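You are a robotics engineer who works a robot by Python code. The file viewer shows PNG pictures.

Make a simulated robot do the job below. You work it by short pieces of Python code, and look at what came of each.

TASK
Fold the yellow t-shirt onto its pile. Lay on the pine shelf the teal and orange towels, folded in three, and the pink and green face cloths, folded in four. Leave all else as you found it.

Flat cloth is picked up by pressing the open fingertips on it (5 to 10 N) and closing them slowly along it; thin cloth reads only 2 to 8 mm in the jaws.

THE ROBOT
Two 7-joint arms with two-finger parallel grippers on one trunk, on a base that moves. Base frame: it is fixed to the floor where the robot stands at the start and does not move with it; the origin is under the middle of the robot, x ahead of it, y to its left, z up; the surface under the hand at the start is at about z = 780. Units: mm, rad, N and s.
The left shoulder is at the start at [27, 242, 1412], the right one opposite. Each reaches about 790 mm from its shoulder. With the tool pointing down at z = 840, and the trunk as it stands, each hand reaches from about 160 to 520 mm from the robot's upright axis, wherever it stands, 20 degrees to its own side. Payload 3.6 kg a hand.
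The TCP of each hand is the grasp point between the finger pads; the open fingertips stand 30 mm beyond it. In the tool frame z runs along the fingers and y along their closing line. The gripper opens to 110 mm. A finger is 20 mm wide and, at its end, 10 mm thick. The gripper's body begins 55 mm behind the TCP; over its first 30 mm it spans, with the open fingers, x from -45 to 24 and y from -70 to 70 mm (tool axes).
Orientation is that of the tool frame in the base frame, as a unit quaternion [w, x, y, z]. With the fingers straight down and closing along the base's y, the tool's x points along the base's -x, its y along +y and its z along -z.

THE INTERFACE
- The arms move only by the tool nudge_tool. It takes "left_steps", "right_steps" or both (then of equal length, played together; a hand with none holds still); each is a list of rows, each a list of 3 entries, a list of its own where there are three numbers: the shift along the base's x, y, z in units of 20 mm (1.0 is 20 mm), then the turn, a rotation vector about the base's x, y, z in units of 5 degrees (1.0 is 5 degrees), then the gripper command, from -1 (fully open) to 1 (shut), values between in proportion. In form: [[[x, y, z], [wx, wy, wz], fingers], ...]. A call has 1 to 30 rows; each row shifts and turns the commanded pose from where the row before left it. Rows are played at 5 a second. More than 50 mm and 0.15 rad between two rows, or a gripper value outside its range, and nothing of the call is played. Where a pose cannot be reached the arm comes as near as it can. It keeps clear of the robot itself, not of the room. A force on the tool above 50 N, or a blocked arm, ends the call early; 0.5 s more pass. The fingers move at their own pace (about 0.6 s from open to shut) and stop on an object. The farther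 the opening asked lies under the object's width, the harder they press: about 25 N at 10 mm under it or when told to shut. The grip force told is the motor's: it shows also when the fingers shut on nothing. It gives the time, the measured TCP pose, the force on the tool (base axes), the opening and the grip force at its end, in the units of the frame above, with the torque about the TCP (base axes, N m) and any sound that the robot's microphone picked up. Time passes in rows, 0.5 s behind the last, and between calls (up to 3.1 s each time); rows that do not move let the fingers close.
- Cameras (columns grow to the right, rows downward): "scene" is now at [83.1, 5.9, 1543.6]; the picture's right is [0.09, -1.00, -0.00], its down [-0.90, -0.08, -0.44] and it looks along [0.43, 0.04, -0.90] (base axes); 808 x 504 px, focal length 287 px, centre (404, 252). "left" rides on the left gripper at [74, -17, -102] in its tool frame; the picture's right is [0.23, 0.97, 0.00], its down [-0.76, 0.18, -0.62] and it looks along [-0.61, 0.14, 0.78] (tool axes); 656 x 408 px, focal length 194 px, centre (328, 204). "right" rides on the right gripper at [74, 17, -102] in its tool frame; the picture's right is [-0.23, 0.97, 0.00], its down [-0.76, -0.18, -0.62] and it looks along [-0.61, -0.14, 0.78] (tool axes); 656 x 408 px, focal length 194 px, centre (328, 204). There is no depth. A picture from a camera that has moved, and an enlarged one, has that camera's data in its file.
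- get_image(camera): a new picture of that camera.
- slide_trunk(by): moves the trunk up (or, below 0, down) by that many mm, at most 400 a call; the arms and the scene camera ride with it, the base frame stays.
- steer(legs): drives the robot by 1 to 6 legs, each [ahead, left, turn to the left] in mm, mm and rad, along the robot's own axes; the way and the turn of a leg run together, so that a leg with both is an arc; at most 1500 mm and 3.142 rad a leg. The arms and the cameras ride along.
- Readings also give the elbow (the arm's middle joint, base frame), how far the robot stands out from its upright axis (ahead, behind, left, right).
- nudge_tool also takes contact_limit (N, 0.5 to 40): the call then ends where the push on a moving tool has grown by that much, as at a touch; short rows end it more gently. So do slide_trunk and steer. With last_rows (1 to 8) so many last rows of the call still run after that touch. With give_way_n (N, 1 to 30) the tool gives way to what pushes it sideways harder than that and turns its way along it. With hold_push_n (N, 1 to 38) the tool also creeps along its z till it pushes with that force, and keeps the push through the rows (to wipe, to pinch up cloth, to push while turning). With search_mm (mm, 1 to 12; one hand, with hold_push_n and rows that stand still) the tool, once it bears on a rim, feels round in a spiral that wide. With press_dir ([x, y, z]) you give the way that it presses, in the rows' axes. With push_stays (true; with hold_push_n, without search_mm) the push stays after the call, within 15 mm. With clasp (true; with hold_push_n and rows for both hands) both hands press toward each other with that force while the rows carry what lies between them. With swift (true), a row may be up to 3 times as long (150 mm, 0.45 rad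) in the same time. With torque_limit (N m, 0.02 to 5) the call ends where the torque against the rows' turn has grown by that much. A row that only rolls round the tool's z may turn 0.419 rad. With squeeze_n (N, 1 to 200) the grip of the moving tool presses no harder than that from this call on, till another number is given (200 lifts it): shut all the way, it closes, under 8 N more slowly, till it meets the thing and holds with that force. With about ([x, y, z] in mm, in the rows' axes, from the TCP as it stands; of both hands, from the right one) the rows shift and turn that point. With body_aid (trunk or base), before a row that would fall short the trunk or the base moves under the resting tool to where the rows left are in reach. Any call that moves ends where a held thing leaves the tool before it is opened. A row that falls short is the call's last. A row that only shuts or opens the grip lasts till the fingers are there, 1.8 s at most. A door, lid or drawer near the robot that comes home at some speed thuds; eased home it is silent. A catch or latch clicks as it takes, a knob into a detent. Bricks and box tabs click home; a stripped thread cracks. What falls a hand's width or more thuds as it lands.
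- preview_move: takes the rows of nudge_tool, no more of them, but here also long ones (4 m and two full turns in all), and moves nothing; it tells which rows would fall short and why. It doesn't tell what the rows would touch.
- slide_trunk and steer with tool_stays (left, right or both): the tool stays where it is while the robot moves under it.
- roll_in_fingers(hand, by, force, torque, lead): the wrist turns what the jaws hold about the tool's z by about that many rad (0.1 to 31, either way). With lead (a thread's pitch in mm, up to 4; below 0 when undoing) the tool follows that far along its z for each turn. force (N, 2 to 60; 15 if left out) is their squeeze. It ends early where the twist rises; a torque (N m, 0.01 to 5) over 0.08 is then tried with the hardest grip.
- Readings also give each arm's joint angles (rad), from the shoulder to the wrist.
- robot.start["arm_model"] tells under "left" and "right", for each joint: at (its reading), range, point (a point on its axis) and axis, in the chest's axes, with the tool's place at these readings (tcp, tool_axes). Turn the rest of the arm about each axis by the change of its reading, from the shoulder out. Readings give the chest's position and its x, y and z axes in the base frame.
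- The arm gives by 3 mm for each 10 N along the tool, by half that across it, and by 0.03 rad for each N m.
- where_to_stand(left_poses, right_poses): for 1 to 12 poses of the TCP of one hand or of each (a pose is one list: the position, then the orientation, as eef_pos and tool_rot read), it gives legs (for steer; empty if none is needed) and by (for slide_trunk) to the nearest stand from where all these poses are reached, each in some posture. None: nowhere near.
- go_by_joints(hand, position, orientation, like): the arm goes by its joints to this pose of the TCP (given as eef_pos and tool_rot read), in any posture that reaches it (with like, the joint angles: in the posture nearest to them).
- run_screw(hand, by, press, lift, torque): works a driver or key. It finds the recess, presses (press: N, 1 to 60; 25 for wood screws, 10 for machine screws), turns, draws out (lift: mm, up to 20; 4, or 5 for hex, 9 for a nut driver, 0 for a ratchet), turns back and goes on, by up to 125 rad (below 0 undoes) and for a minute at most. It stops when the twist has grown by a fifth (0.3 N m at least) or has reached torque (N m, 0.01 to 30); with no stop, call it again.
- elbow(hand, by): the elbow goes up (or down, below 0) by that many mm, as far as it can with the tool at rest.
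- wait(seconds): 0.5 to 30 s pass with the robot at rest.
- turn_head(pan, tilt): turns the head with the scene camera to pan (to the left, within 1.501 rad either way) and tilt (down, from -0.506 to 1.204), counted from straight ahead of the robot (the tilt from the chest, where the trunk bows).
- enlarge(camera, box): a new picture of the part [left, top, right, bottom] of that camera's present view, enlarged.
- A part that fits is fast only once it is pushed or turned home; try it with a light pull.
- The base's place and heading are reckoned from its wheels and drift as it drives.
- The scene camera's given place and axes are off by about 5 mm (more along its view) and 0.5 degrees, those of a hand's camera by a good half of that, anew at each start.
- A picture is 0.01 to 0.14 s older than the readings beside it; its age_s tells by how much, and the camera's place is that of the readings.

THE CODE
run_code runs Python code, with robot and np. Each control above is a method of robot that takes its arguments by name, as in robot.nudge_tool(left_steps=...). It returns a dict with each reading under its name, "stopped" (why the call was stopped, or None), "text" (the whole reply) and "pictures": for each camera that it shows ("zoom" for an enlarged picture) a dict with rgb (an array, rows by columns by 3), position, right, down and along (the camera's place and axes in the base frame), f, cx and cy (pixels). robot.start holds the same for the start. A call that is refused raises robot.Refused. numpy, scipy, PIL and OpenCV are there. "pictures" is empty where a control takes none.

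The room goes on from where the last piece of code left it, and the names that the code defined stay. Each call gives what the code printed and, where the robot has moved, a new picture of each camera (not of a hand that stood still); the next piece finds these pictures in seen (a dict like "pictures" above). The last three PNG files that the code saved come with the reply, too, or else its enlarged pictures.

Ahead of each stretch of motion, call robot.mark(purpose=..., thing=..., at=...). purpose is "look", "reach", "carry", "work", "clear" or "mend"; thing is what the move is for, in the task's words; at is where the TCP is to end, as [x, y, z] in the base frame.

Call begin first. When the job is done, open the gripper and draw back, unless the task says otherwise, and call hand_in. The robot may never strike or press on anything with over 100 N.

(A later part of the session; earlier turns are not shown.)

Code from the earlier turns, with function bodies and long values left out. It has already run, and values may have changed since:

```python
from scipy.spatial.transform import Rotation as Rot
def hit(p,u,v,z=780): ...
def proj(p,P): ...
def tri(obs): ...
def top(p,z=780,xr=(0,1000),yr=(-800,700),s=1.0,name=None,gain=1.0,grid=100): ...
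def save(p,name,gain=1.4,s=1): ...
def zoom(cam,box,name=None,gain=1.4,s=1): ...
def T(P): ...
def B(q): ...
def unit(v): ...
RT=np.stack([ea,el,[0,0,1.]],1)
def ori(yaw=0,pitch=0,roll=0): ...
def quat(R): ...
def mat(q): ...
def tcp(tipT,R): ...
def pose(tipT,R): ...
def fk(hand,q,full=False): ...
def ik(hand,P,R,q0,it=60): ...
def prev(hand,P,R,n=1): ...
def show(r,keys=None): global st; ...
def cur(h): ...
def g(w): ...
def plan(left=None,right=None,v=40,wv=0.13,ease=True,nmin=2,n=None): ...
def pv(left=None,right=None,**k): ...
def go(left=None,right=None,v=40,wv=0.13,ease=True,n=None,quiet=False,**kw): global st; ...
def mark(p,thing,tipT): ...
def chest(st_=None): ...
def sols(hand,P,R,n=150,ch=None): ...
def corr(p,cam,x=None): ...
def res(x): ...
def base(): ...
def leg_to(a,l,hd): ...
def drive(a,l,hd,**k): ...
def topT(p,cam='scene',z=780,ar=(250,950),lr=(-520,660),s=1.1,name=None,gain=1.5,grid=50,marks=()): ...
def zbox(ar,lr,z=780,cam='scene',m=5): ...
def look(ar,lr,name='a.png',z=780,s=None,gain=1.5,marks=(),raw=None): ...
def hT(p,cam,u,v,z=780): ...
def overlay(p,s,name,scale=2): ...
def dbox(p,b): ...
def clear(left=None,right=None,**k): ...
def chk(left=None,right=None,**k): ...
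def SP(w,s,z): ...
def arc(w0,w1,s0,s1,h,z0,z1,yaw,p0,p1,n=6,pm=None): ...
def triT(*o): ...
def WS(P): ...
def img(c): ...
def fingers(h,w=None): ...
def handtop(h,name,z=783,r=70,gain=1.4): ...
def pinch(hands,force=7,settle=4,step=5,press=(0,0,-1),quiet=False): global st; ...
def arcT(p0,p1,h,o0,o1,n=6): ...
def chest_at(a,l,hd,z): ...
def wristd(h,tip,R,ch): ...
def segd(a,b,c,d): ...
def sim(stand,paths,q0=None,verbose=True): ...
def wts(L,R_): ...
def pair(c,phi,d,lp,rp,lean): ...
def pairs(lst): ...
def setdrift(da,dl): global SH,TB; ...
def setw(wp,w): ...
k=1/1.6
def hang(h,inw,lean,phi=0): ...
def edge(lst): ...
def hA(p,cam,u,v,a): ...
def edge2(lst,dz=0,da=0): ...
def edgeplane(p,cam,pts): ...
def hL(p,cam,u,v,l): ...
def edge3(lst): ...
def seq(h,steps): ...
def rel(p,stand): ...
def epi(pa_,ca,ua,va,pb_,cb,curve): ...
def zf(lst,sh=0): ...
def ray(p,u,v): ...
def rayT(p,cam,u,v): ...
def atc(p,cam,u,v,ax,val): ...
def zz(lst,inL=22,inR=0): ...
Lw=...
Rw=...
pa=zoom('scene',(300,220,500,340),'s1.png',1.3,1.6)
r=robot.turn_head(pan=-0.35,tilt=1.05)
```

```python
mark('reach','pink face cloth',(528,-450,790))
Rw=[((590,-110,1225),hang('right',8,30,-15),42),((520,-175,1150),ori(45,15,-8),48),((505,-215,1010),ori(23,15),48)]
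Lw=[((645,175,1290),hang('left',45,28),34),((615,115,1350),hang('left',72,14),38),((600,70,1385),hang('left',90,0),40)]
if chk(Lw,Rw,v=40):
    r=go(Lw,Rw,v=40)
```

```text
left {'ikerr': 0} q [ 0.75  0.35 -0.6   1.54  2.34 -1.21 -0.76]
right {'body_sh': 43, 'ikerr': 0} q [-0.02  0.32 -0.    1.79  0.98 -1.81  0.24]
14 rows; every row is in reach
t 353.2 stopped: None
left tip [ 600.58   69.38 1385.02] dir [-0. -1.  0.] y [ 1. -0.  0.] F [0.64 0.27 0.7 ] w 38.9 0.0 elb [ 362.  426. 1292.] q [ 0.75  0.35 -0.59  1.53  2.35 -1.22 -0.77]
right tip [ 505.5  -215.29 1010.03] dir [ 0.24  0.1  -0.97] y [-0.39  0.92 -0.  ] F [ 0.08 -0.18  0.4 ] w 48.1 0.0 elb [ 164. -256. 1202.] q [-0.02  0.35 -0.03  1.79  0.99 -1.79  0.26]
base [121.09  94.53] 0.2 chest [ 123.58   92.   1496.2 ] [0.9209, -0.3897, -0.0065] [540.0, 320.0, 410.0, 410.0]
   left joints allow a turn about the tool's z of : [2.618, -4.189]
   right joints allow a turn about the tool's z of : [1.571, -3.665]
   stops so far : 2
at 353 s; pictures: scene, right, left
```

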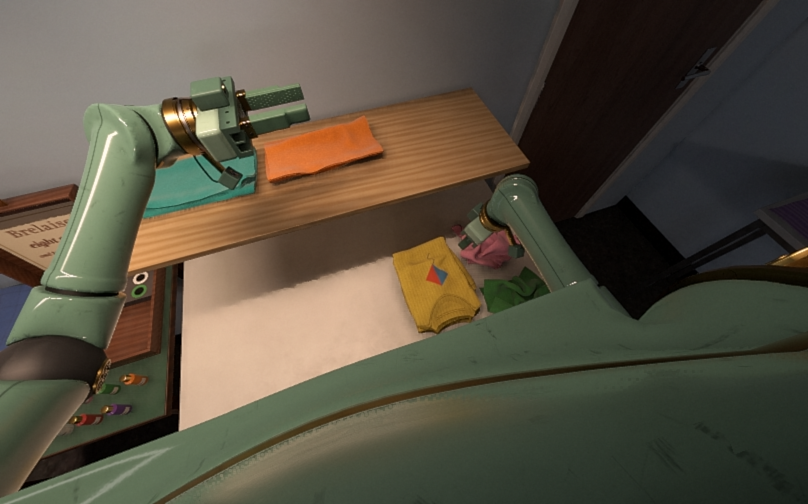

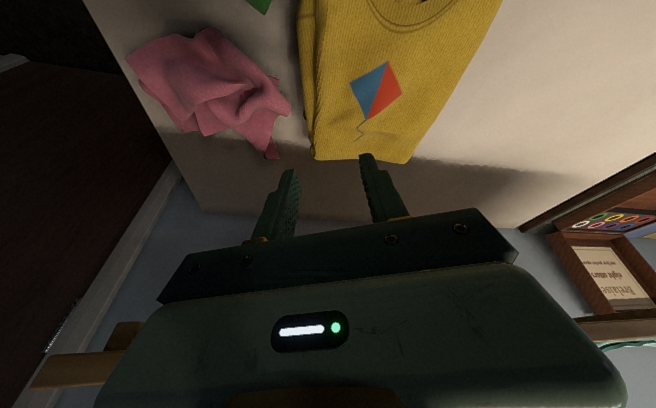

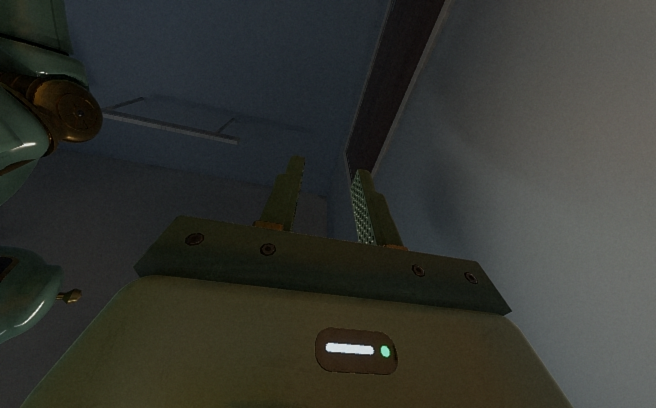

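```python
r=robot.steer(legs=[leg_to(112,-135,0)]);st=r
if not r['stopped']: r=robot.slide_trunk(by=-95)
show(r)
p1=look((260,720),(-540,-200),'s1.png',785,gain=1.5)
handtop('right','h1.png',784,r=110,gain=1.8)
```

```text
t 356.9 stopped: None
left tip [ 590.58 -163.01 1291.14] dir [-0.01 -1.    0.  ] y [ 1.   -0.01  0.  ] F [ 0.17 -0.15  0.6 ] w 38.9 0.0 elb [ 354.  182. 1185.] q [ 0.72  0.3  -0.51  1.56  2.28 -1.29 -0.7 ]
right tip [ 493.14 -446.7   916.73] dir [ 0.24  0.1  -0.97] y [-0.38  0.92  0.  ] F [ 0.13 -0.05  0.6 ] w 48.1 0.0 elb [ 169. -567. 1152.] q [ 0.04  0.68 -0.34  1.81  1.1  -1.56  0.47]
base [ 108.78 -136.23] -0.3 chest [ 119.34 -137.83 1401.1 ] [0.9182, -0.3955, -0.0233] [540.0, 320.0, 390.0, 500.0]
   stops so far : 2
at 357 s; pictures: scene, right, left, s1.png, h1.png
```

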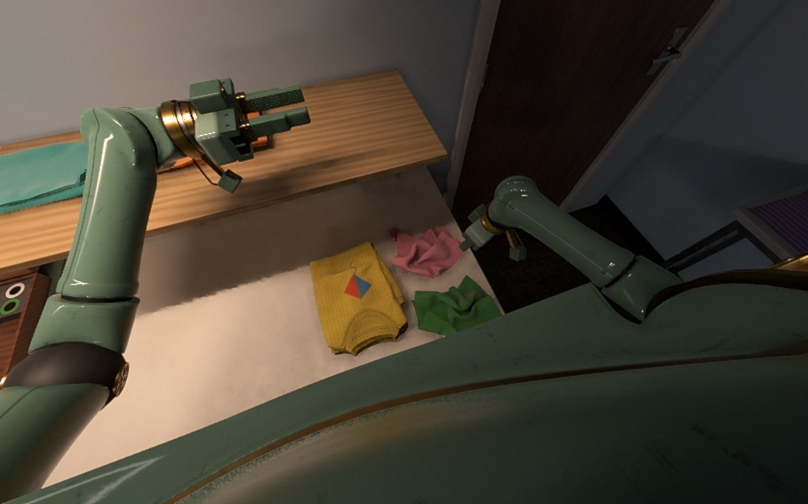

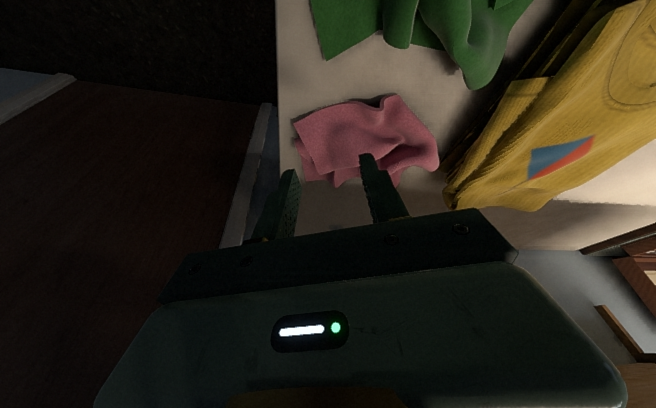

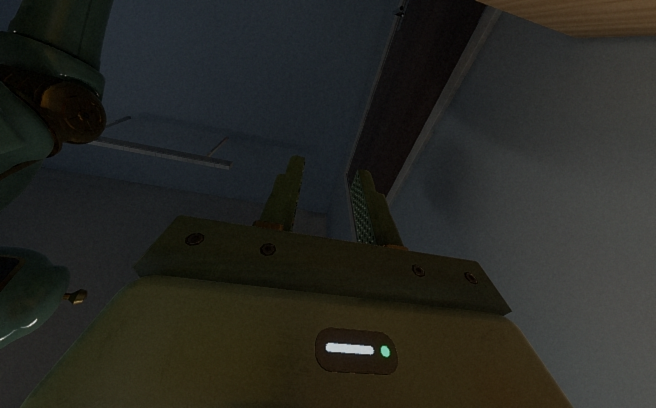

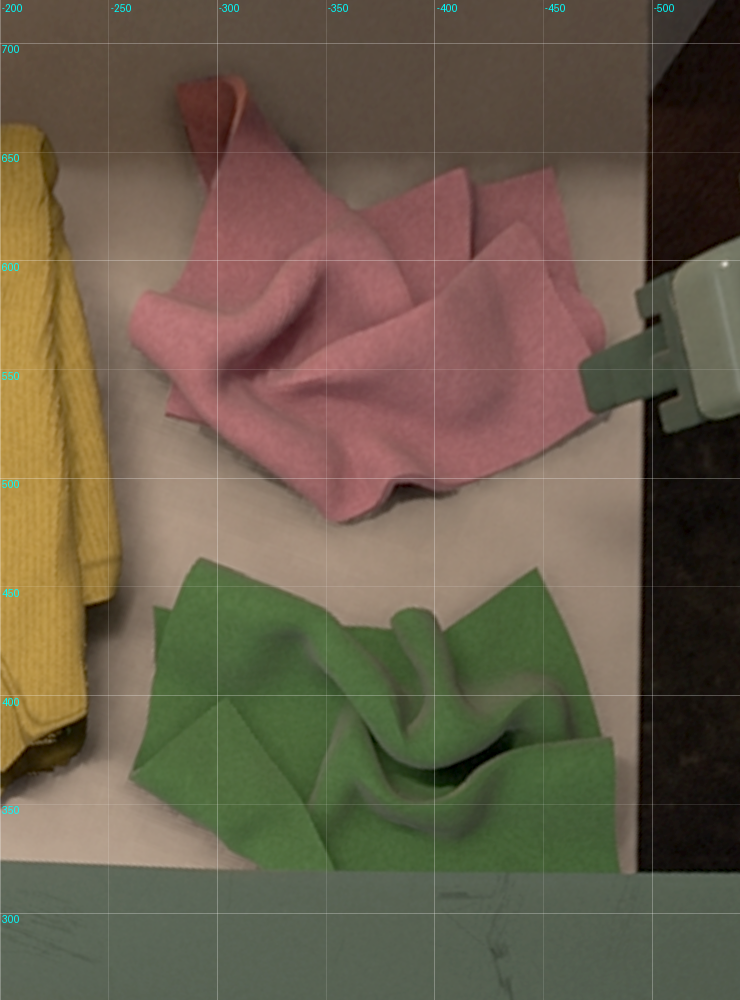

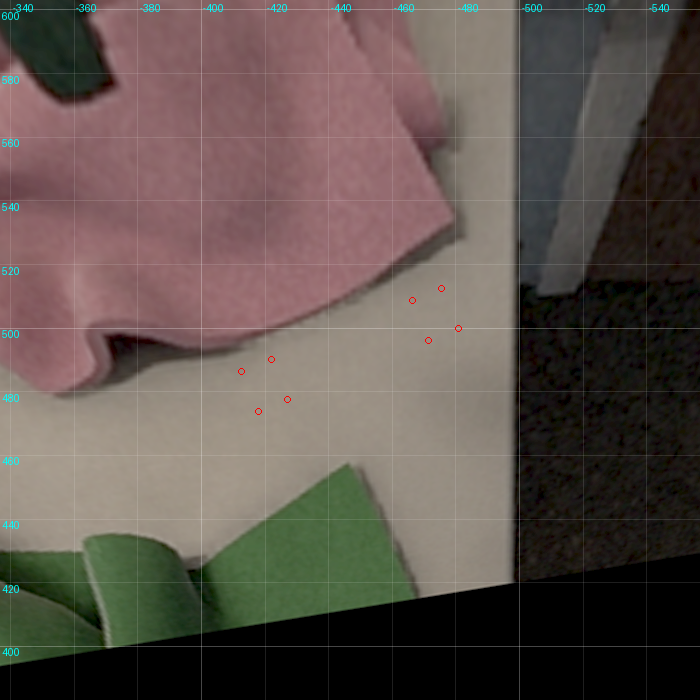

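```python
mark('reach','pink face cloth',(531,-446,786))
Rw=[((524,-446,835),ori(27,11),47),((531,-446,794),ori(28,10),47)]
if chk(None,Rw,v=30):
    r=go(None,Rw,v=28)
    handtop('right','h1.png',784,gain=1.8)
```

```text
right {'ikerr': 0} q [ 0.29  0.45 -0.48  1.13  0.95 -1.25  0.04]
6 rows; every row is in reach
t 359.6 stopped: None
left tip [ 590.51 -163.37 1290.54] dir [-0.01 -1.    0.  ] y [ 1.   -0.01  0.  ] F [0.63 0.05 1.  ] w 38.9 0.1 elb [ 353.  183. 1184.] q [ 0.71  0.3  -0.51  1.56  2.28 -1.29 -0.7 ]
right tip [ 531.72 -447.43  792.6 ] dir [ 0.16  0.09 -0.98] y [-0.47  0.88 -0.  ] F [0.15 0.17 0.7 ] w 47.1 0.0 elb [ 236. -505. 1131.] q [ 0.29  0.46 -0.49  1.13  0.95 -1.23  0.03]
base [ 108.78 -136.23] -0.3 chest [ 119.92 -137.91 1401.  ] [0.9182, -0.3955, -0.0238] [540.0, 320.0, 390.0, 440.0]
   right joints allow a turn about the tool's z of : [3.491, -3.142]
   stops so far : 2
at 360 s; pictures: scene, right, left, h1.png
```

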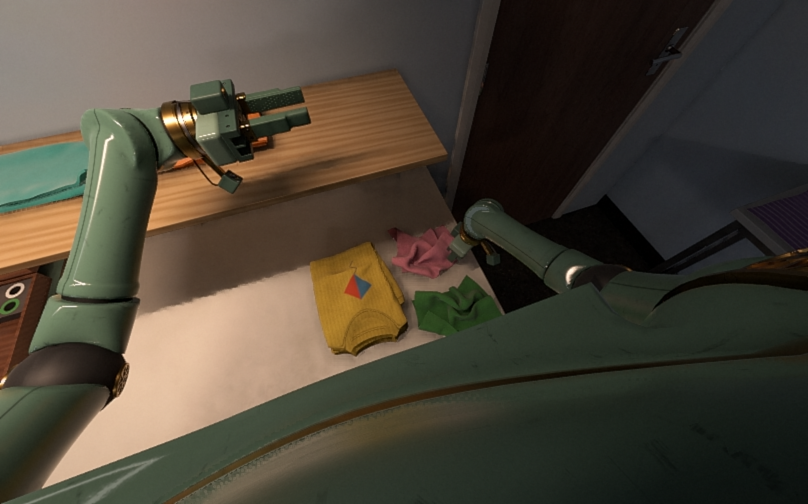

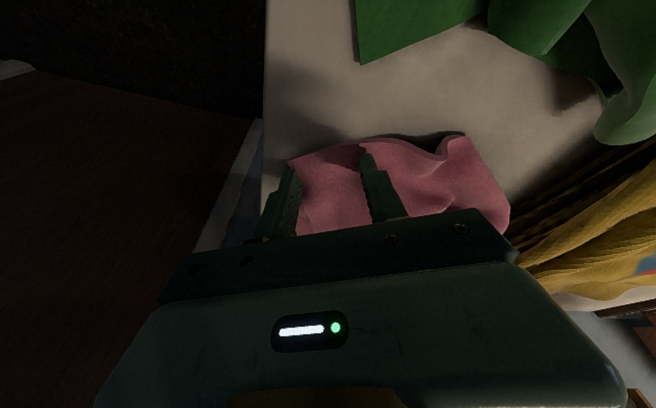

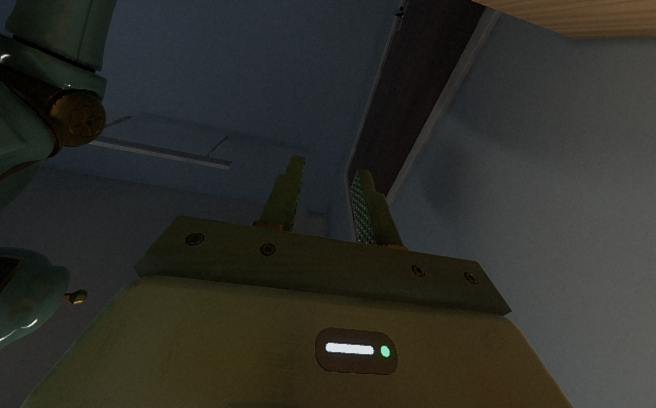

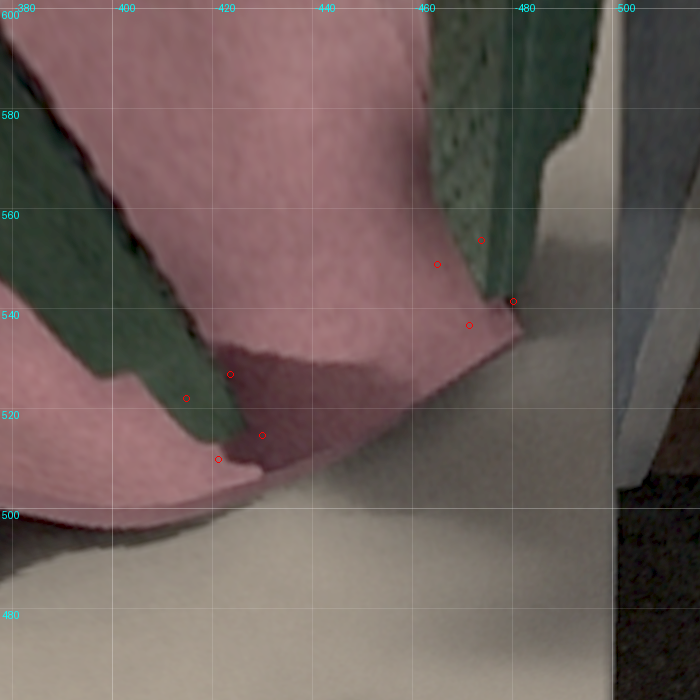

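```python
r=pinch(['right'],force=7,step=6,settle=5)
zoom('right',(250,110,420,240),'h1.png',2.0,1.3)
```

```text
t 364.0 stopped: None
left tip [ 590.04 -163.02 1290.64] dir [-0.01 -1.    0.  ] y [ 1.   -0.01  0.  ] F [0.37 0.16 0.9 ] w 38.9 0.1 elb [ 353.  183. 1184.] q [ 0.71  0.3  -0.51  1.56  2.28 -1.29 -0.7 ]
right tip [ 532.28 -446.86  786.19] dir [ 0.16  0.08 -0.98] y [-0.47  0.88 -0.  ] F [-0.21 -0.52  6.6 ] w 8.8 14.7 elb [ 240. -501. 1131.] q [ 0.3   0.44 -0.5   1.09  0.95 -1.21  0.01]
base [ 108.78 -136.23] -0.3 chest [ 119.35 -137.6  1401.  ] [0.9182, -0.3955, -0.0234] [540.0, 320.0, 390.0, 430.0]
   left_mean force : [0.49, -0.09, 1.01]
   right_mean force : [-0.28, 0.15, 5.71]
   right joints allow a turn about the tool's z of : [3.665, -3.142]
   stops so far : 2
at 364 s; pictures: scene, right, left, h1.png
```

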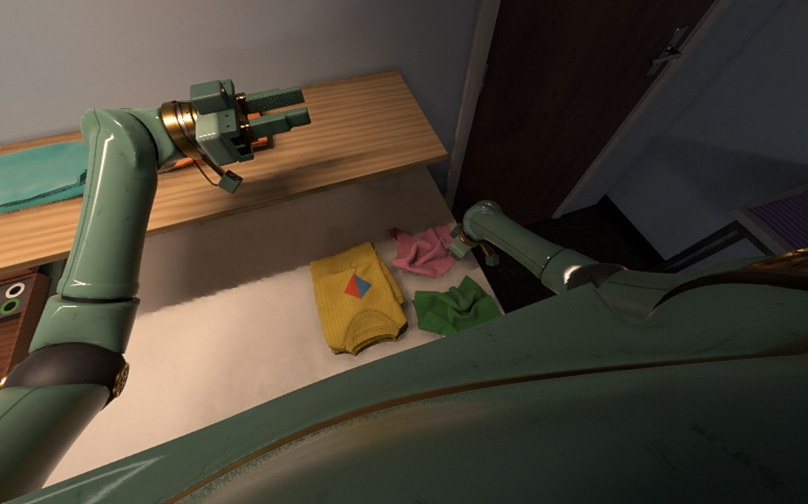

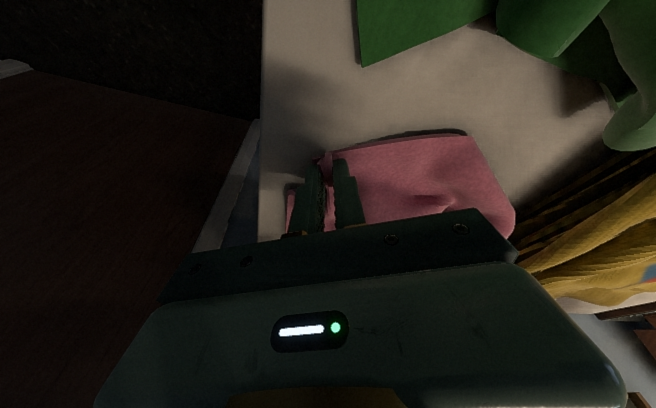

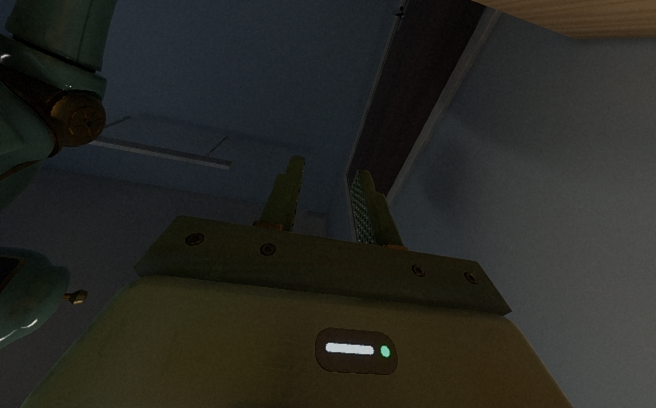

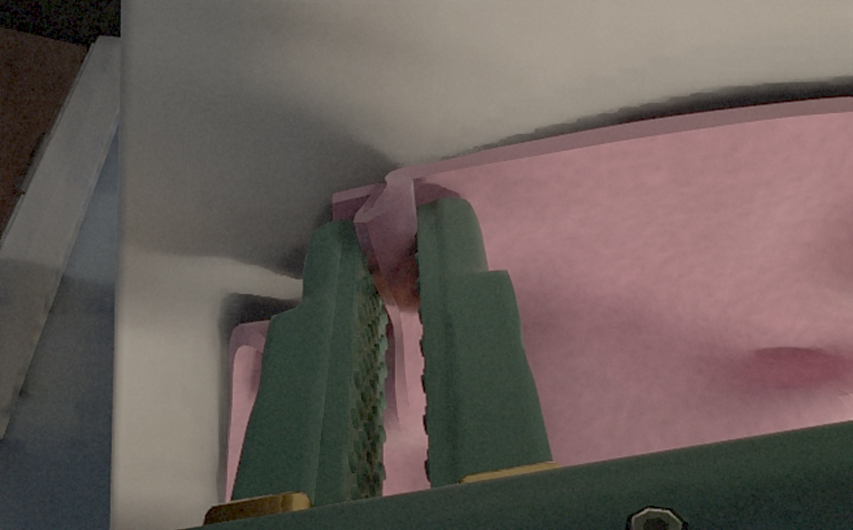

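```python
mark('carry','pink face cloth',(650,-370,1490))
Rw=[((530,-446,830),ori(28,10),0),((515,-435,960),ori(45,12,-3),0),((510,-420,1140),hang('right',14,15,-15),0),((545,-400,1340),hang('right',12,38,12),0),((600,-385,1450),hang('right',10,50,32),0),((660,-375,1490),hang('right',10,55,45),0)]
ok=chk(None,Rw,v=40);seq('right',[(w[0],w[1],1401) for w in Rw])
if ok:
    r=go(None,Rw[:1],v=20)
    if r['right_gripper_width']>1: r=go(None,Rw[1:],v=40)
```

```text
right {'body_sh': 45, 'ikerr': 0} q [ 1.37  0.54 -0.2   1.4   2.23 -2.28 -0.98]
21 rows; every row is in reach
right [ 530 -446  830] 1401 elb [ 226. -519. 1136.] err 0 [ 0.25  0.51 -0.47  1.31  1.01 -1.39  0.15] shelf 72 table 294
right [ 515 -435  960] 1401 elb [ 210. -577. 1170.] err 0 [ 0.22  0.73 -0.43  1.83  1.29 -1.74  0.24] shelf 66 table 304
right [ 510 -420 1140] 1401 elb [ 235. -632. 1245.] err 0 [ 0.44  0.98 -0.37  2.22  1.74 -1.99  0.09] shelf 96 table 352
right [ 545 -400 1340] 1401 elb [ 294. -633. 1307.] err 0 [ 0.9   0.98 -0.27  2.22  2.09 -2.11 -0.24] shelf 234 table 434
right [ 600 -385 1450] 1401 elb [ 362. -588. 1338.] err 0 [ 1.2   0.75 -0.24  1.84  2.22 -2.19 -0.64] shelf 307 table 486
right [ 660 -375 1490] 1401 elb [ 407. -536. 1370.] err 0 [ 1.37  0.55 -0.21  1.4   2.23 -2.27 -0.98] shelf 277 table 507
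t 365.1 stopped: None
left tip [ 590.51 -163.37 1290.54] dir [-0.01 -1.    0.  ] y [ 1.   -0.01  0.  ] F [0.54 0.01 1.  ] w 38.9 0.0 elb [ 353.  183. 1184.] q [ 0.71  0.3  -0.51  1.56  2.28 -1.29 -0.7 ]
right tip [ 529.53 -447.79  827.19] dir [ 0.16  0.08 -0.98] y [-0.47  0.88 -0.  ] F [ 0.29 -0.42  0.  ] w 6.2 7.4 elb [ 225. -520. 1135.] q [ 0.25  0.51 -0.47  1.31  1.   -1.37  0.15]
base [ 108.78 -136.23] -0.3 chest [ 119.92 -137.91 1401.  ] [0.9182, -0.3955, -0.0237] [540.0, 320.0, 390.0, 450.0]
   right joints allow a turn about the tool's z of : [3.491, -3.316]
   stops so far : 2
t 369.6 stopped: None
left tip [ 590.51 -163.37 1290.44] dir [-0.01 -1.    0.  ] y [ 1.   -0.01  0.  ] F [0.32 0.03 0.9 ] w 38.9 0.0 elb [ 353.  183. 1184.] q [ 0.71  0.3  -0.51  1.56  2.28 -1.29 -0.7 ]
right tip [ 660.32 -374.32 1490.24] dir [ 0.45  0.69 -0.57] y [-0.41 -0.41 -0.82] F [-0.2 -0.3  0.3] w 4.7 24.7 elb [ 407. -539. 1371.] q [ 1.38  0.55 -0.23  1.41  2.22 -2.26 -0.98]
base [ 108.78 -136.23] -0.3 chest [ 119.92 -137.91 1401.  ] [0.9181, -0.3955, -0.0238] [560.0, 320.0, 390.0, 470.0]
   right joints allow a turn about the tool's z of : [4.538, -2.269]
   stops so far : 2
at 370 s; pictures: scene, right, left
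```

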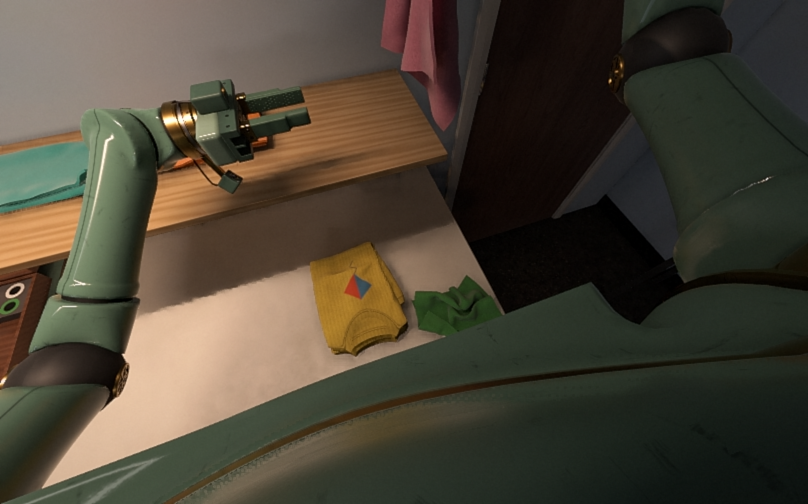

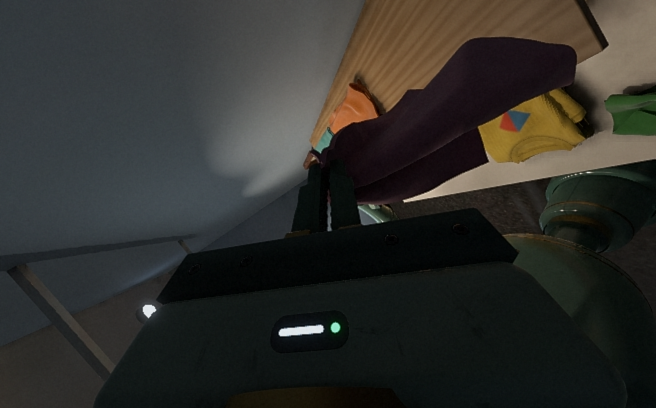

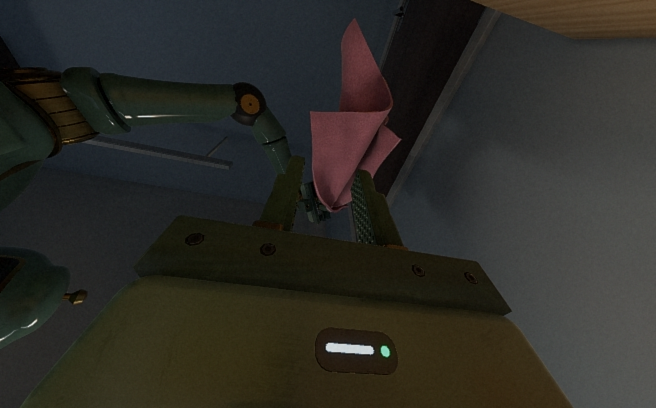

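```python
mark('look','pink face cloth',cur('right')[0])
r=robot.turn_head(pan=-0.3,tilt=0.68);st=r
pa=zoom('scene',(340,40,520,270),'s1.png',1.5,1.6)
pb=zoom('left',(280,5,430,225),'s2.png',1.8,1.6)
```

```text
at 375 s; pictures: scene, s1.png, s2.png
```

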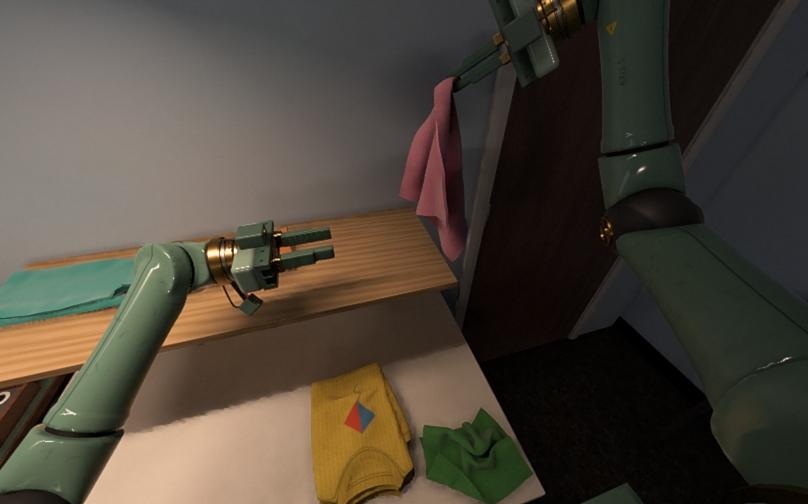

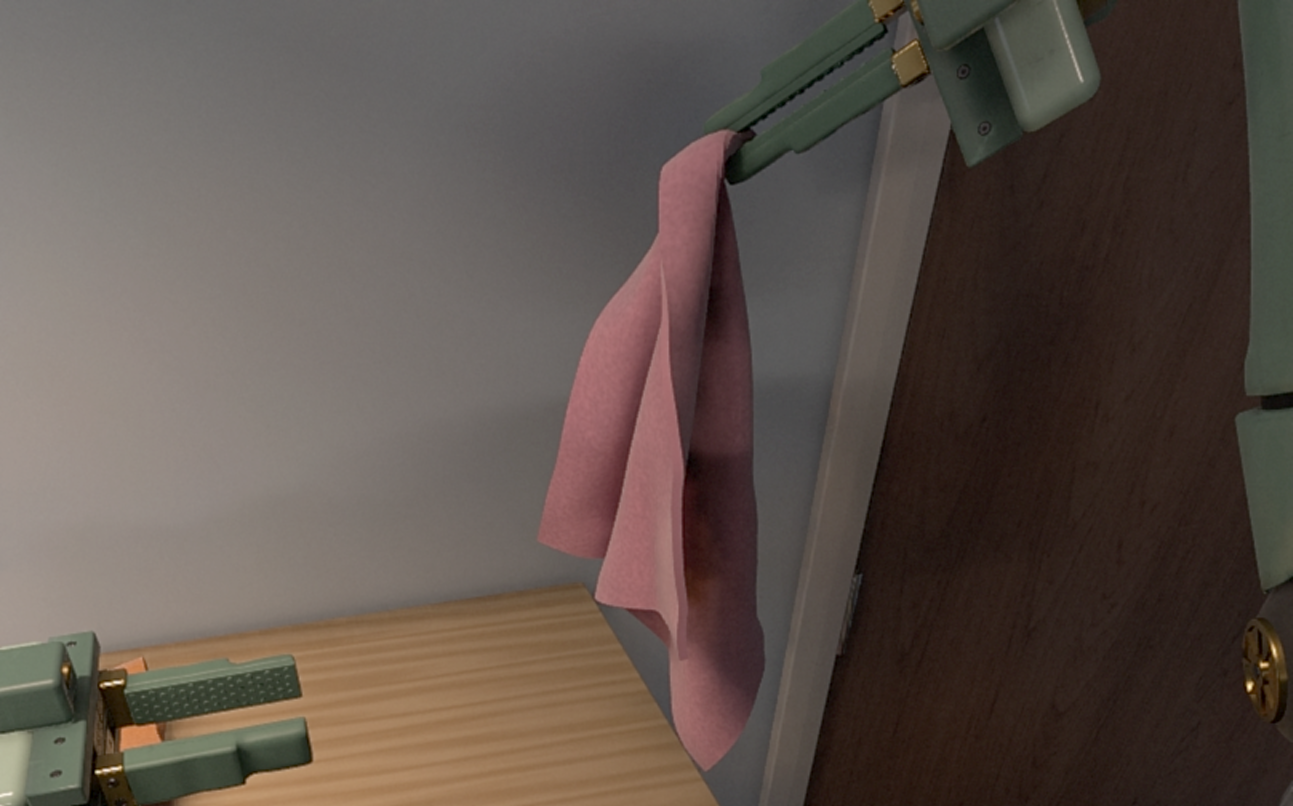

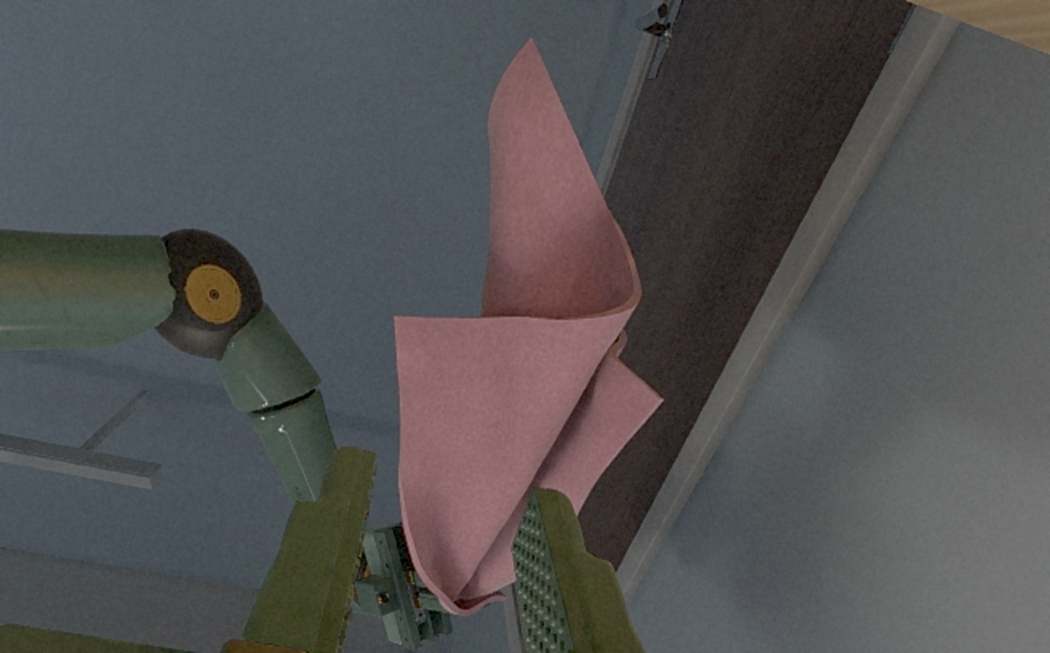

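```python
C,e=triT(('scene',pa,682*k,658*k),('left',pb,395*k,317*k));print('near',C,e)
print('fold',triT(('scene',pa,596*k,600*k),('left',pb,625*k,305*k)))
print('far',triT(('scene',pa,538*k,540*k),('left',pb,663*k,400*k)))
print('bottom',triT(('scene',pa,708*k,770*k),('left',pb,532*k,40*k)))
eb=[(395,317),(399,400),(402,490),(412,550),(435,595)]
for u,v in[(680,590),(680,510),(680,440),(670,360),(662,280)]:print('held',epi(pa,'scene',u,v,pb,'left',eb))
bb=[(395,317),(480,317),(540,318),(590,316),(625,305)]
for u,v in[(672,635),(662,612),(635,607),(610,603)]:print('side',epi(pa,'scene',u,v,pb,'left',bb))
```

```text
near [ 568.48 -334.34 1295.1 ] [2.3 2.3]
fold (array([ 674.75, -329.95, 1264.29]), array([3.3, 3.3]))
far (array([ 700.61, -303.53, 1294.01]), array([2.1, 2.1]))
bottom (array([ 606.17, -375.89, 1182.41]), array([3.4, 3.4]))
held (np.float64(0.6), array([ 575.82, -332.66, 1329.91]), array([398.72, 394.28]))
held (np.float64(0.0), array([ 583.53, -332.61, 1365.68]), array([400.97, 458.97]))
held (np.float64(0.6), array([ 590.85, -333.03, 1394.3 ]), array([404.41, 504.48]))
held (np.float64(0.4), array([ 601.58, -330.54, 1424.1 ]), array([412., 550.]))
held (np.float64(0.4), array([ 618.58, -332.21, 1450.01]), array([429.45, 584.14]))
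side (np.float64(0.4), array([ 602.67, -343.14, 1287.06]), array([468.28, 317.  ]))
side (np.float64(0.0), array([ 631.8 , -349.74, 1281.96]), array([525.52, 317.76]))
side (np.float64(0.0), array([ 650.8 , -342.14, 1275.16]), array([567.59, 316.9 ]))
side (np.float64(1.4), array([ 675.36, -337.3 , 1263.33]), array([625., 305.]))
at 375 s; pictures: none, as the robot has not moved
```

```python
def page(th,beta,s=1):
    """right hand holding a strip's right end; th=0: fingers level, pointing left (and beta ahead); th=90: down; s: side of the camera"""
    b=np.radians(beta);z=np.array([np.sin(b),np.cos(b),0]);x=s*np.array([np.cos(b),-np.sin(b),0]);y=np.cross(z,x)
    return RT@Rot.from_euler('x',-th,degrees=True).as_matrix()@np.c_[x,y,z]
def pagepath(a,beta,s,l0=-415,lf=-310,thend=125):
    out=[((a-45,l0-55,1135),page(12,beta,s),40),((a,l0,1130),page(12,beta,s),40)]
    for l,z,th in[(l0+15,1185,40),(l0+60,1228,65),(lf+10,1240,88),(lf+60,1220,105),(lf+95,1182,118),(lf+108,1152,thend)]:out.append(((a,l,z),page(th,beta,s),0))
    return out
print(T(page(0,40)[:,2]),T(page(90,40)[:,2]),T(page(125,40)[:,2]))
for tz in(1400,1300):
    print('trunk',tz)
    lL,lR=-196,-420
    L,R_=zz([(748,1368,748,1360,50),(800,1315,800,1307,60),(865,1250,865,1242,70),(830,1215,830,1210,55),(765,1152,775,1152,36)],inL=22,inR=10)
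    sim((109,-136,-0.3,tz),{'left':L,'right':R_},q0={'left':[0.9,0.5,-0.9,1.3,1.3,-1.5,-0.2],'right':[1.3,0.3,-0.6,1.3,1.0,-1.6,-0.4]})
    for s in(1,-1):
        for beta in(35,50):
            print('s',s,'beta',beta,end=' ');res=sim((109,-136,-0.3,tz),{'right':pagepath(807,beta,s)},q0={'right':[0.9,0.3,-0.6,1.1,1.3,-1.4,-0.6 if s==1 else 2.0]})
```

```text
[0.64 0.77 0.  ] [ 0.64  0.   -0.77] [ 0.64 -0.44 -0.63]
trunk 1400
left err 0 q min [ 1.17 -0.08 -1.08  0.73  0.49 -1.56 -0.64] max [ 1.41  0.05 -0.92  1.31  1.15 -0.57 -0.28] wd [511, 530, 582, 570, 556] elbz 1285.0
right err 0 q min [ 0.92  0.43 -0.48  1.15  0.83 -1.79 -1.28] max [ 1.14  0.62 -0.43  1.59  1.38 -0.78 -0.64] wd [462, 481, 536, 525, 521] elbz 1244.0
arm gap [251, 252, 252, 251, 252]
s 1 beta 35 right err 1496 q min [-1.15  0.03 -0.42  0.03  1.3  -2.27 -3.  ] max [ 2.97  2.57  1.35  0.12  2.55 -0.37 -3.  ] wd [609, 628, 574, 545, 548, 570, 599, 618] elbz 1293.0
s 1 beta 50 right err 1 q min [ 0.63 -0.11 -1.28  0.72  0.52 -1.62 -3.  ] max [ 1.22  0.55 -0.09  1.36  2.21 -0.91 -1.95] wd [562, 582, 532, 504, 506, 528, 558, 578] elbz 1194.0
s -1 beta 35 right err 1489 q min [ 1.15  0.33  0.01  0.03  1.96 -2.86 -2.98] max [ 2.97  2.57  2.57  0.03  2.86 -1.52  0.04] wd [609, 628, 574, 545, 548, 570, 599, 618] elbz 1128.0
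s -1 beta 50 right err 0 q min [ 0.63 -0.11 -1.32  0.72  0.56 -1.61  0.12] max [ 1.24  0.58 -0.09  1.36  2.17 -0.87  1.22] wd [562, 582, 532, 504, 506, 528, 558, 578] elbz 1191.0
trunk 1300
left err 0 q min [ 1.31 -0.03 -0.98  0.94  0.66 -1.75 -0.63] max [ 1.65  0.01 -0.82  1.21  1.3  -0.88 -0.25] wd [527, 529, 562, 553, 536] elbz 1214.0
right err 0 q min [ 1.09  0.43 -0.44  1.29  0.9  -2.08 -1.16] max [ 1.43  0.56 -0.36  1.5   1.56 -1.11 -0.51] wd [479, 480, 514, 506, 501] elbz 1172.0
arm gap [251, 252, 252, 251, 252]
s 1 beta 35 right err 0 q min [ 0.9  -0.26 -1.37  0.49  1.1  -1.94 -2.67] max [ 1.63  0.6  -0.14  1.13  2.28 -1.44 -1.91] wd [566, 583, 551, 537, 545, 563, 583, 596] elbz 1145.0
s 1 beta 50 right err 0 q min [ 0.65 -0.   -1.39  1.04  0.91 -1.85 -2.57] max [ 1.52  0.7  -0.18  1.44  2.09 -0.9  -1.82] wd [514, 534, 502, 489, 497, 515, 536, 549] elbz 1113.0
s -1 beta 35 right err 0 q min [ 0.89 -0.26 -1.36  0.49  1.09 -1.94  0.48] max [ 1.62  0.6  -0.12  1.14  2.27 -1.44  1.23] wd [566, 583, 551, 537, 545, 563, 583, 596] elbz 1144.0
s -1 beta 50 right err 0 q min [ 0.64 -0.01 -1.33  1.04  0.86 -1.87  0.59] max [ 1.48  0.66 -0.1   1.44  2.03 -0.96  1.29] wd [514, 534, 502, 489, 497, 515, 536, 549] elbz 1105.0
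at 375 s; pictures: none, as the robot has not moved
```

```python
mark('reach','pink face cloth',(660,-330,1303))
Rw=[((690,-400,1490),hang('right',10,55,5),0)]
Lw=[((592,-226,1302),hang('left',96,0,36),30)]
if chk(Lw,Rw,v=25,wv=0.08): r=go(Lw,Rw,v=25,wv=0.08)
```

```text
left {'ikerr': 0} q [ 0.36  0.   -0.52  1.99  0.92 -0.76 -0.18]
right {'ikerr': 0} q [ 1.35  0.58 -0.36  1.7   1.67 -2.16 -0.43]
10 rows; every row is in reach
t 378.2 stopped: None
left tip [ 591.73 -225.92 1301.93] dir [ 0.58 -0.8   0.1 ] y [ 0.81  0.59 -0.  ] F [0.81 0.13 0.6 ] w 31.9 0.0 elb [ 267.   86. 1115.] q [ 0.36 -0.01 -0.51  1.99  0.93 -0.77 -0.19]
right tip [ 689.79 -399.93 1489.62] dir [ 0.79  0.25 -0.56] y [-0.57 -0.05 -0.82] F [-0.18 -0.08  0.1 ] w 4.7 25.0 elb [ 404. -541. 1361.] q [ 1.34  0.57 -0.34  1.7   1.67 -2.17 -0.44]
base [ 108.78 -136.23] -0.3 chest [ 120.09 -138.05 1401.2 ] [0.9182, -0.3955, -0.0238] [590.0, 320.0, 300.0, 480.0]
   left joints allow a turn about the tool's z of : [6.109, -0.349]
   right joints allow a turn about the tool's z of : [3.491, -2.618]
   stops so far : 2
at 379 s; pictures: scene, right, left
```

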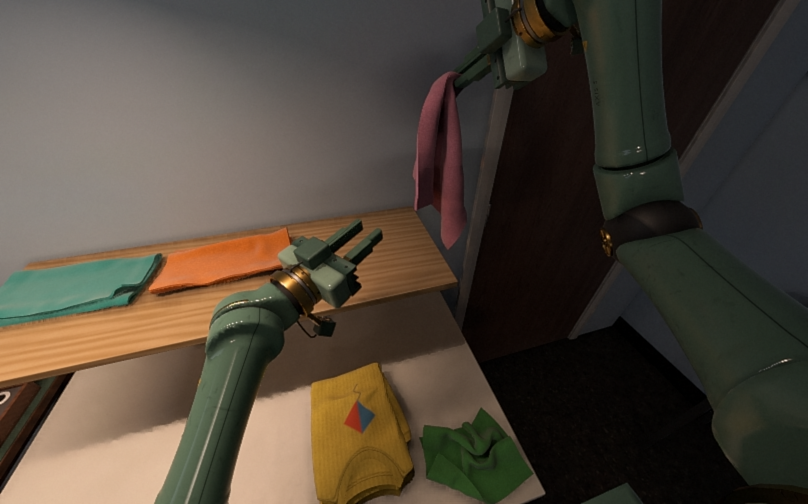

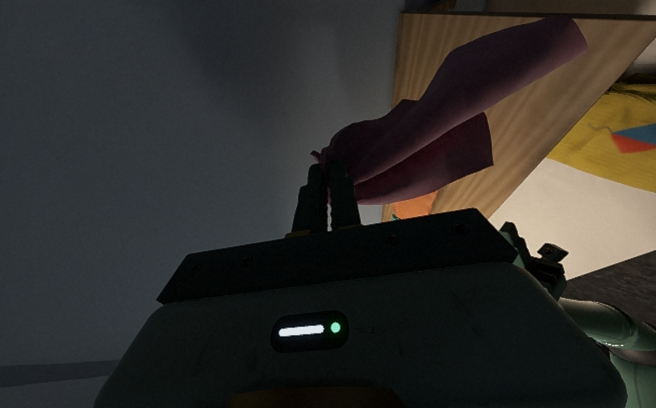

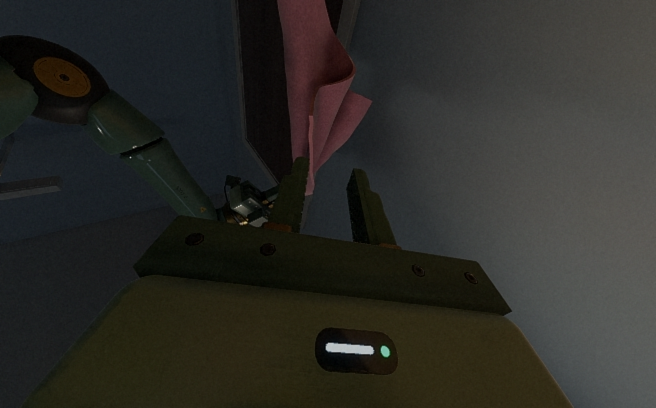

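```python
pa=zoom('scene',(350,60,510,270),'s1.png',1.5,1.6)
pb=zoom('left',(260,20,420,225),'s2.png',1.8,1.6)
```

```text
at 379 s; pictures: s1.png, s2.png
```

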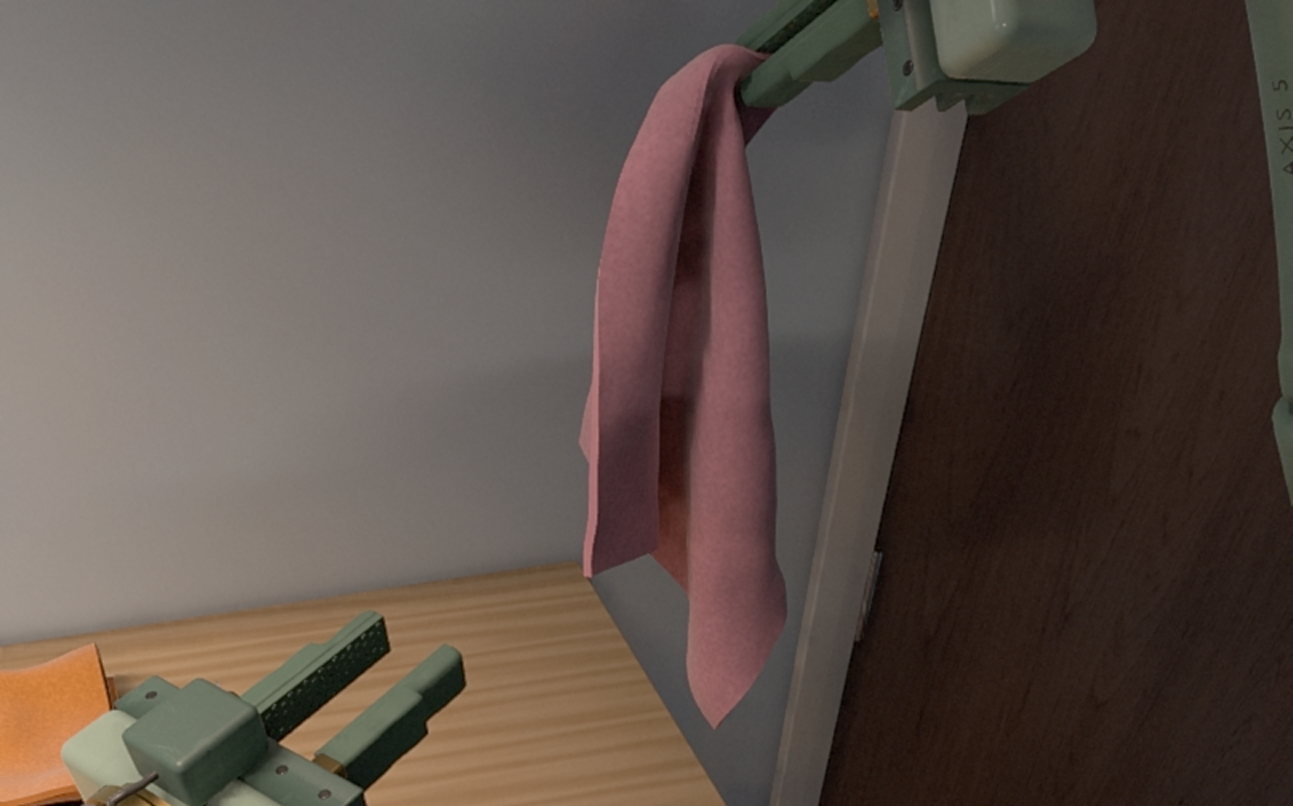

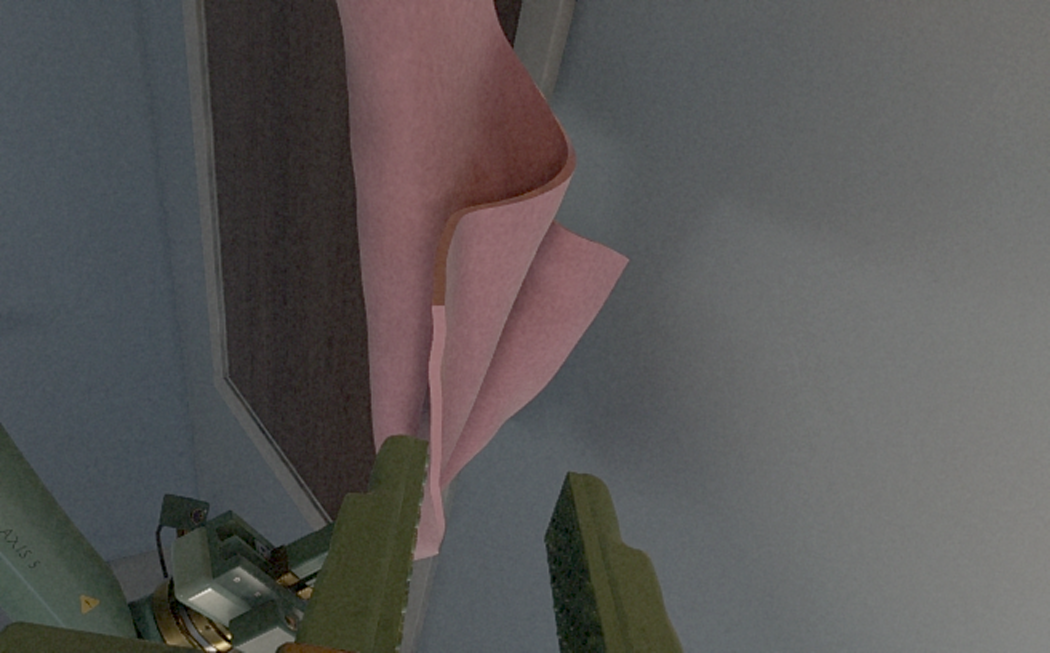

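```python
C,e=triT(('scene',pa,588*k,575*k),('left',pb,438*k,305*k));print('corner',C,e)
eb=[(438,305),(437,340),(434,375),(436,430),(436,480)]
for u,v in[(592,520),(593,460),(594,390),(597,300)]:print('held',epi(pa,'scene',u,v,pb,'left',eb))
bb=[(438,305),(439,260),(445,230),(458,210),(490,205)]
for u,v in[(610,568),(630,561),(652,552)]:print('side',epi(pa,'scene',u,v,pb,'left',bb))
pR=zoom('right',(400,60,560,220),'s3.png',2.5,1.6)
```

```text
corner [ 631.44 -311.78 1298.4 ] [0.8 0.8]
held (np.float64(0.0), array([ 635.69, -313.71, 1324.8 ]), array([434., 375.]))
held (np.float64(0.2), array([ 643.42, -316.26, 1349.76]), array([435.86, 426.21]))
held (np.float64(0.2), array([ 650.41, -318.05, 1378.71]), array([436.  , 478.28]))
held (np.float64(16.8), array([ 672.1 , -333.83, 1403.69]), array([436., 480.]))
side (np.float64(0.2), array([ 638.15, -324.25, 1296.79]), array([438.41, 286.38]))
side (np.float64(0.0), array([ 645.82, -337.29, 1293.98]), array([438.93, 263.1 ]))
side (np.float64(0.0), array([ 657.16, -353.31, 1289.88]), array([443.97, 235.17]))
at 379 s; pictures: s3.png
```

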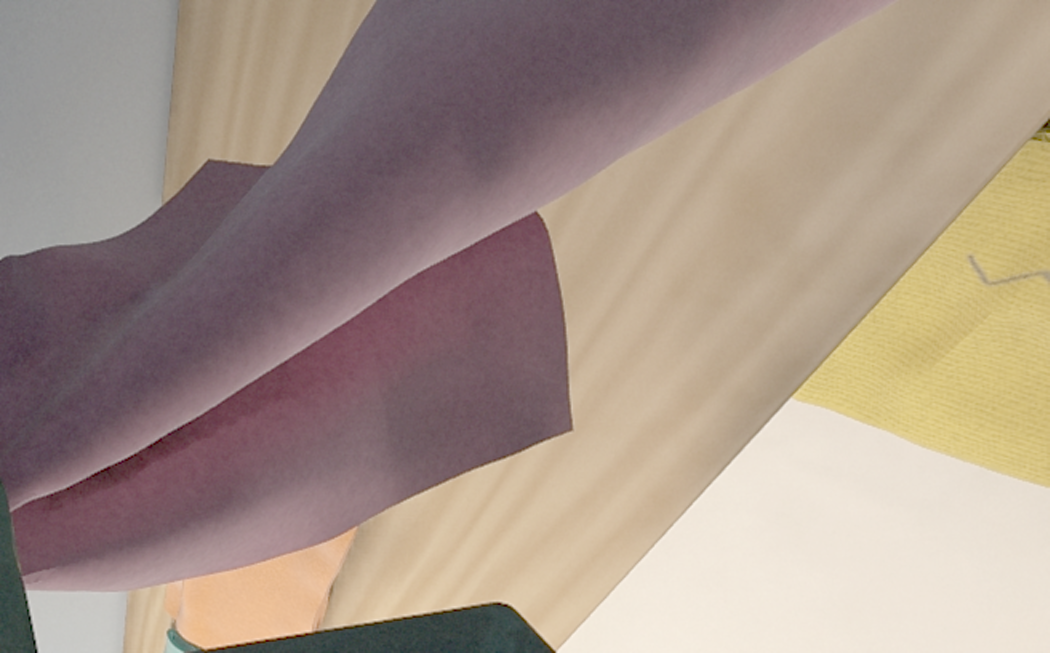

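```python
C2,e=triT(('scene',pa,588*k,575*k),('left',pb,438*k,305*k),('right',pR,572*k,430*k));print(C2,e)
G=C+25*np.array([0.49,-0.86,-0.15])+16*np.array([0.2,-0.09,0.97]);Rg=hang('left',98,0,32);d=T(Rg[:,2]);print(G,d)
mark('reach','pink face cloth',G)
Lw=[(G-60*d,Rg,28),(G,Rg,28)]
if chk(Lw,None,v=28):
    r=go(Lw,None,v=26,quiet=True)
    zoom('left',(270,110,400,230),'s2.png',1.8,1.2)
    r=go([(G,Rg,13),(G,Rg,0)],None,n=3,quiet=True)
    r=robot.nudge_tool(left_steps=[[[0,0,0],[0,0,0],1]]);show(r)
    zoom('left',(270,110,400,230),'s3.png',1.8,1.2)
    zoom('scene',(350,120,510,270),'s1.png',1.5,1.2)
```

```text
[ 627.63 -309.82 1298.63] [2.5 2.4 2.7]
[ 646.89 -334.72 1310.17] [ 0.52 -0.84  0.14]
left {'ikerr': 0} q [ 0.63 -0.19 -0.63  1.49  1.02 -0.51 -0.43]
6 rows; every row is in reach
t 382.1 stopped: None
left tip [ 646.65 -335.33 1309.61] dir [ 0.52 -0.84  0.14] y [0.85 0.53 0.  ] F [ 0.76 -0.    0.6 ] w 3.0 25.1 elb [ 333.   27. 1165.] q [ 0.63 -0.19 -0.64  1.49  1.01 -0.5  -0.43]
right tip [ 689.73 -399.92 1489.79] dir [ 0.79  0.25 -0.56] y [-0.57 -0.05 -0.82] F [-0.24 -0.21  0.2 ] w 4.7 25.0 elb [ 404. -541. 1361.] q [ 1.34  0.57 -0.34  1.7   1.67 -2.17 -0.44]
base [ 108.78 -136.23] -0.3 chest [ 120.13 -138.14 1401.1 ] [0.9182, -0.3955, -0.0239] [590.0, 320.0, 300.0, 480.0]
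   left_mean force : [0.7, -0.34, 0.67]
   right_mean force : [-0.24, -0.1, 0.18]
   left joints allow a turn about the tool's z of : [6.283, -0.175]
   stops so far : 2
at 382 s; pictures: scene, left, s2.png, s3.png, s1.png
```

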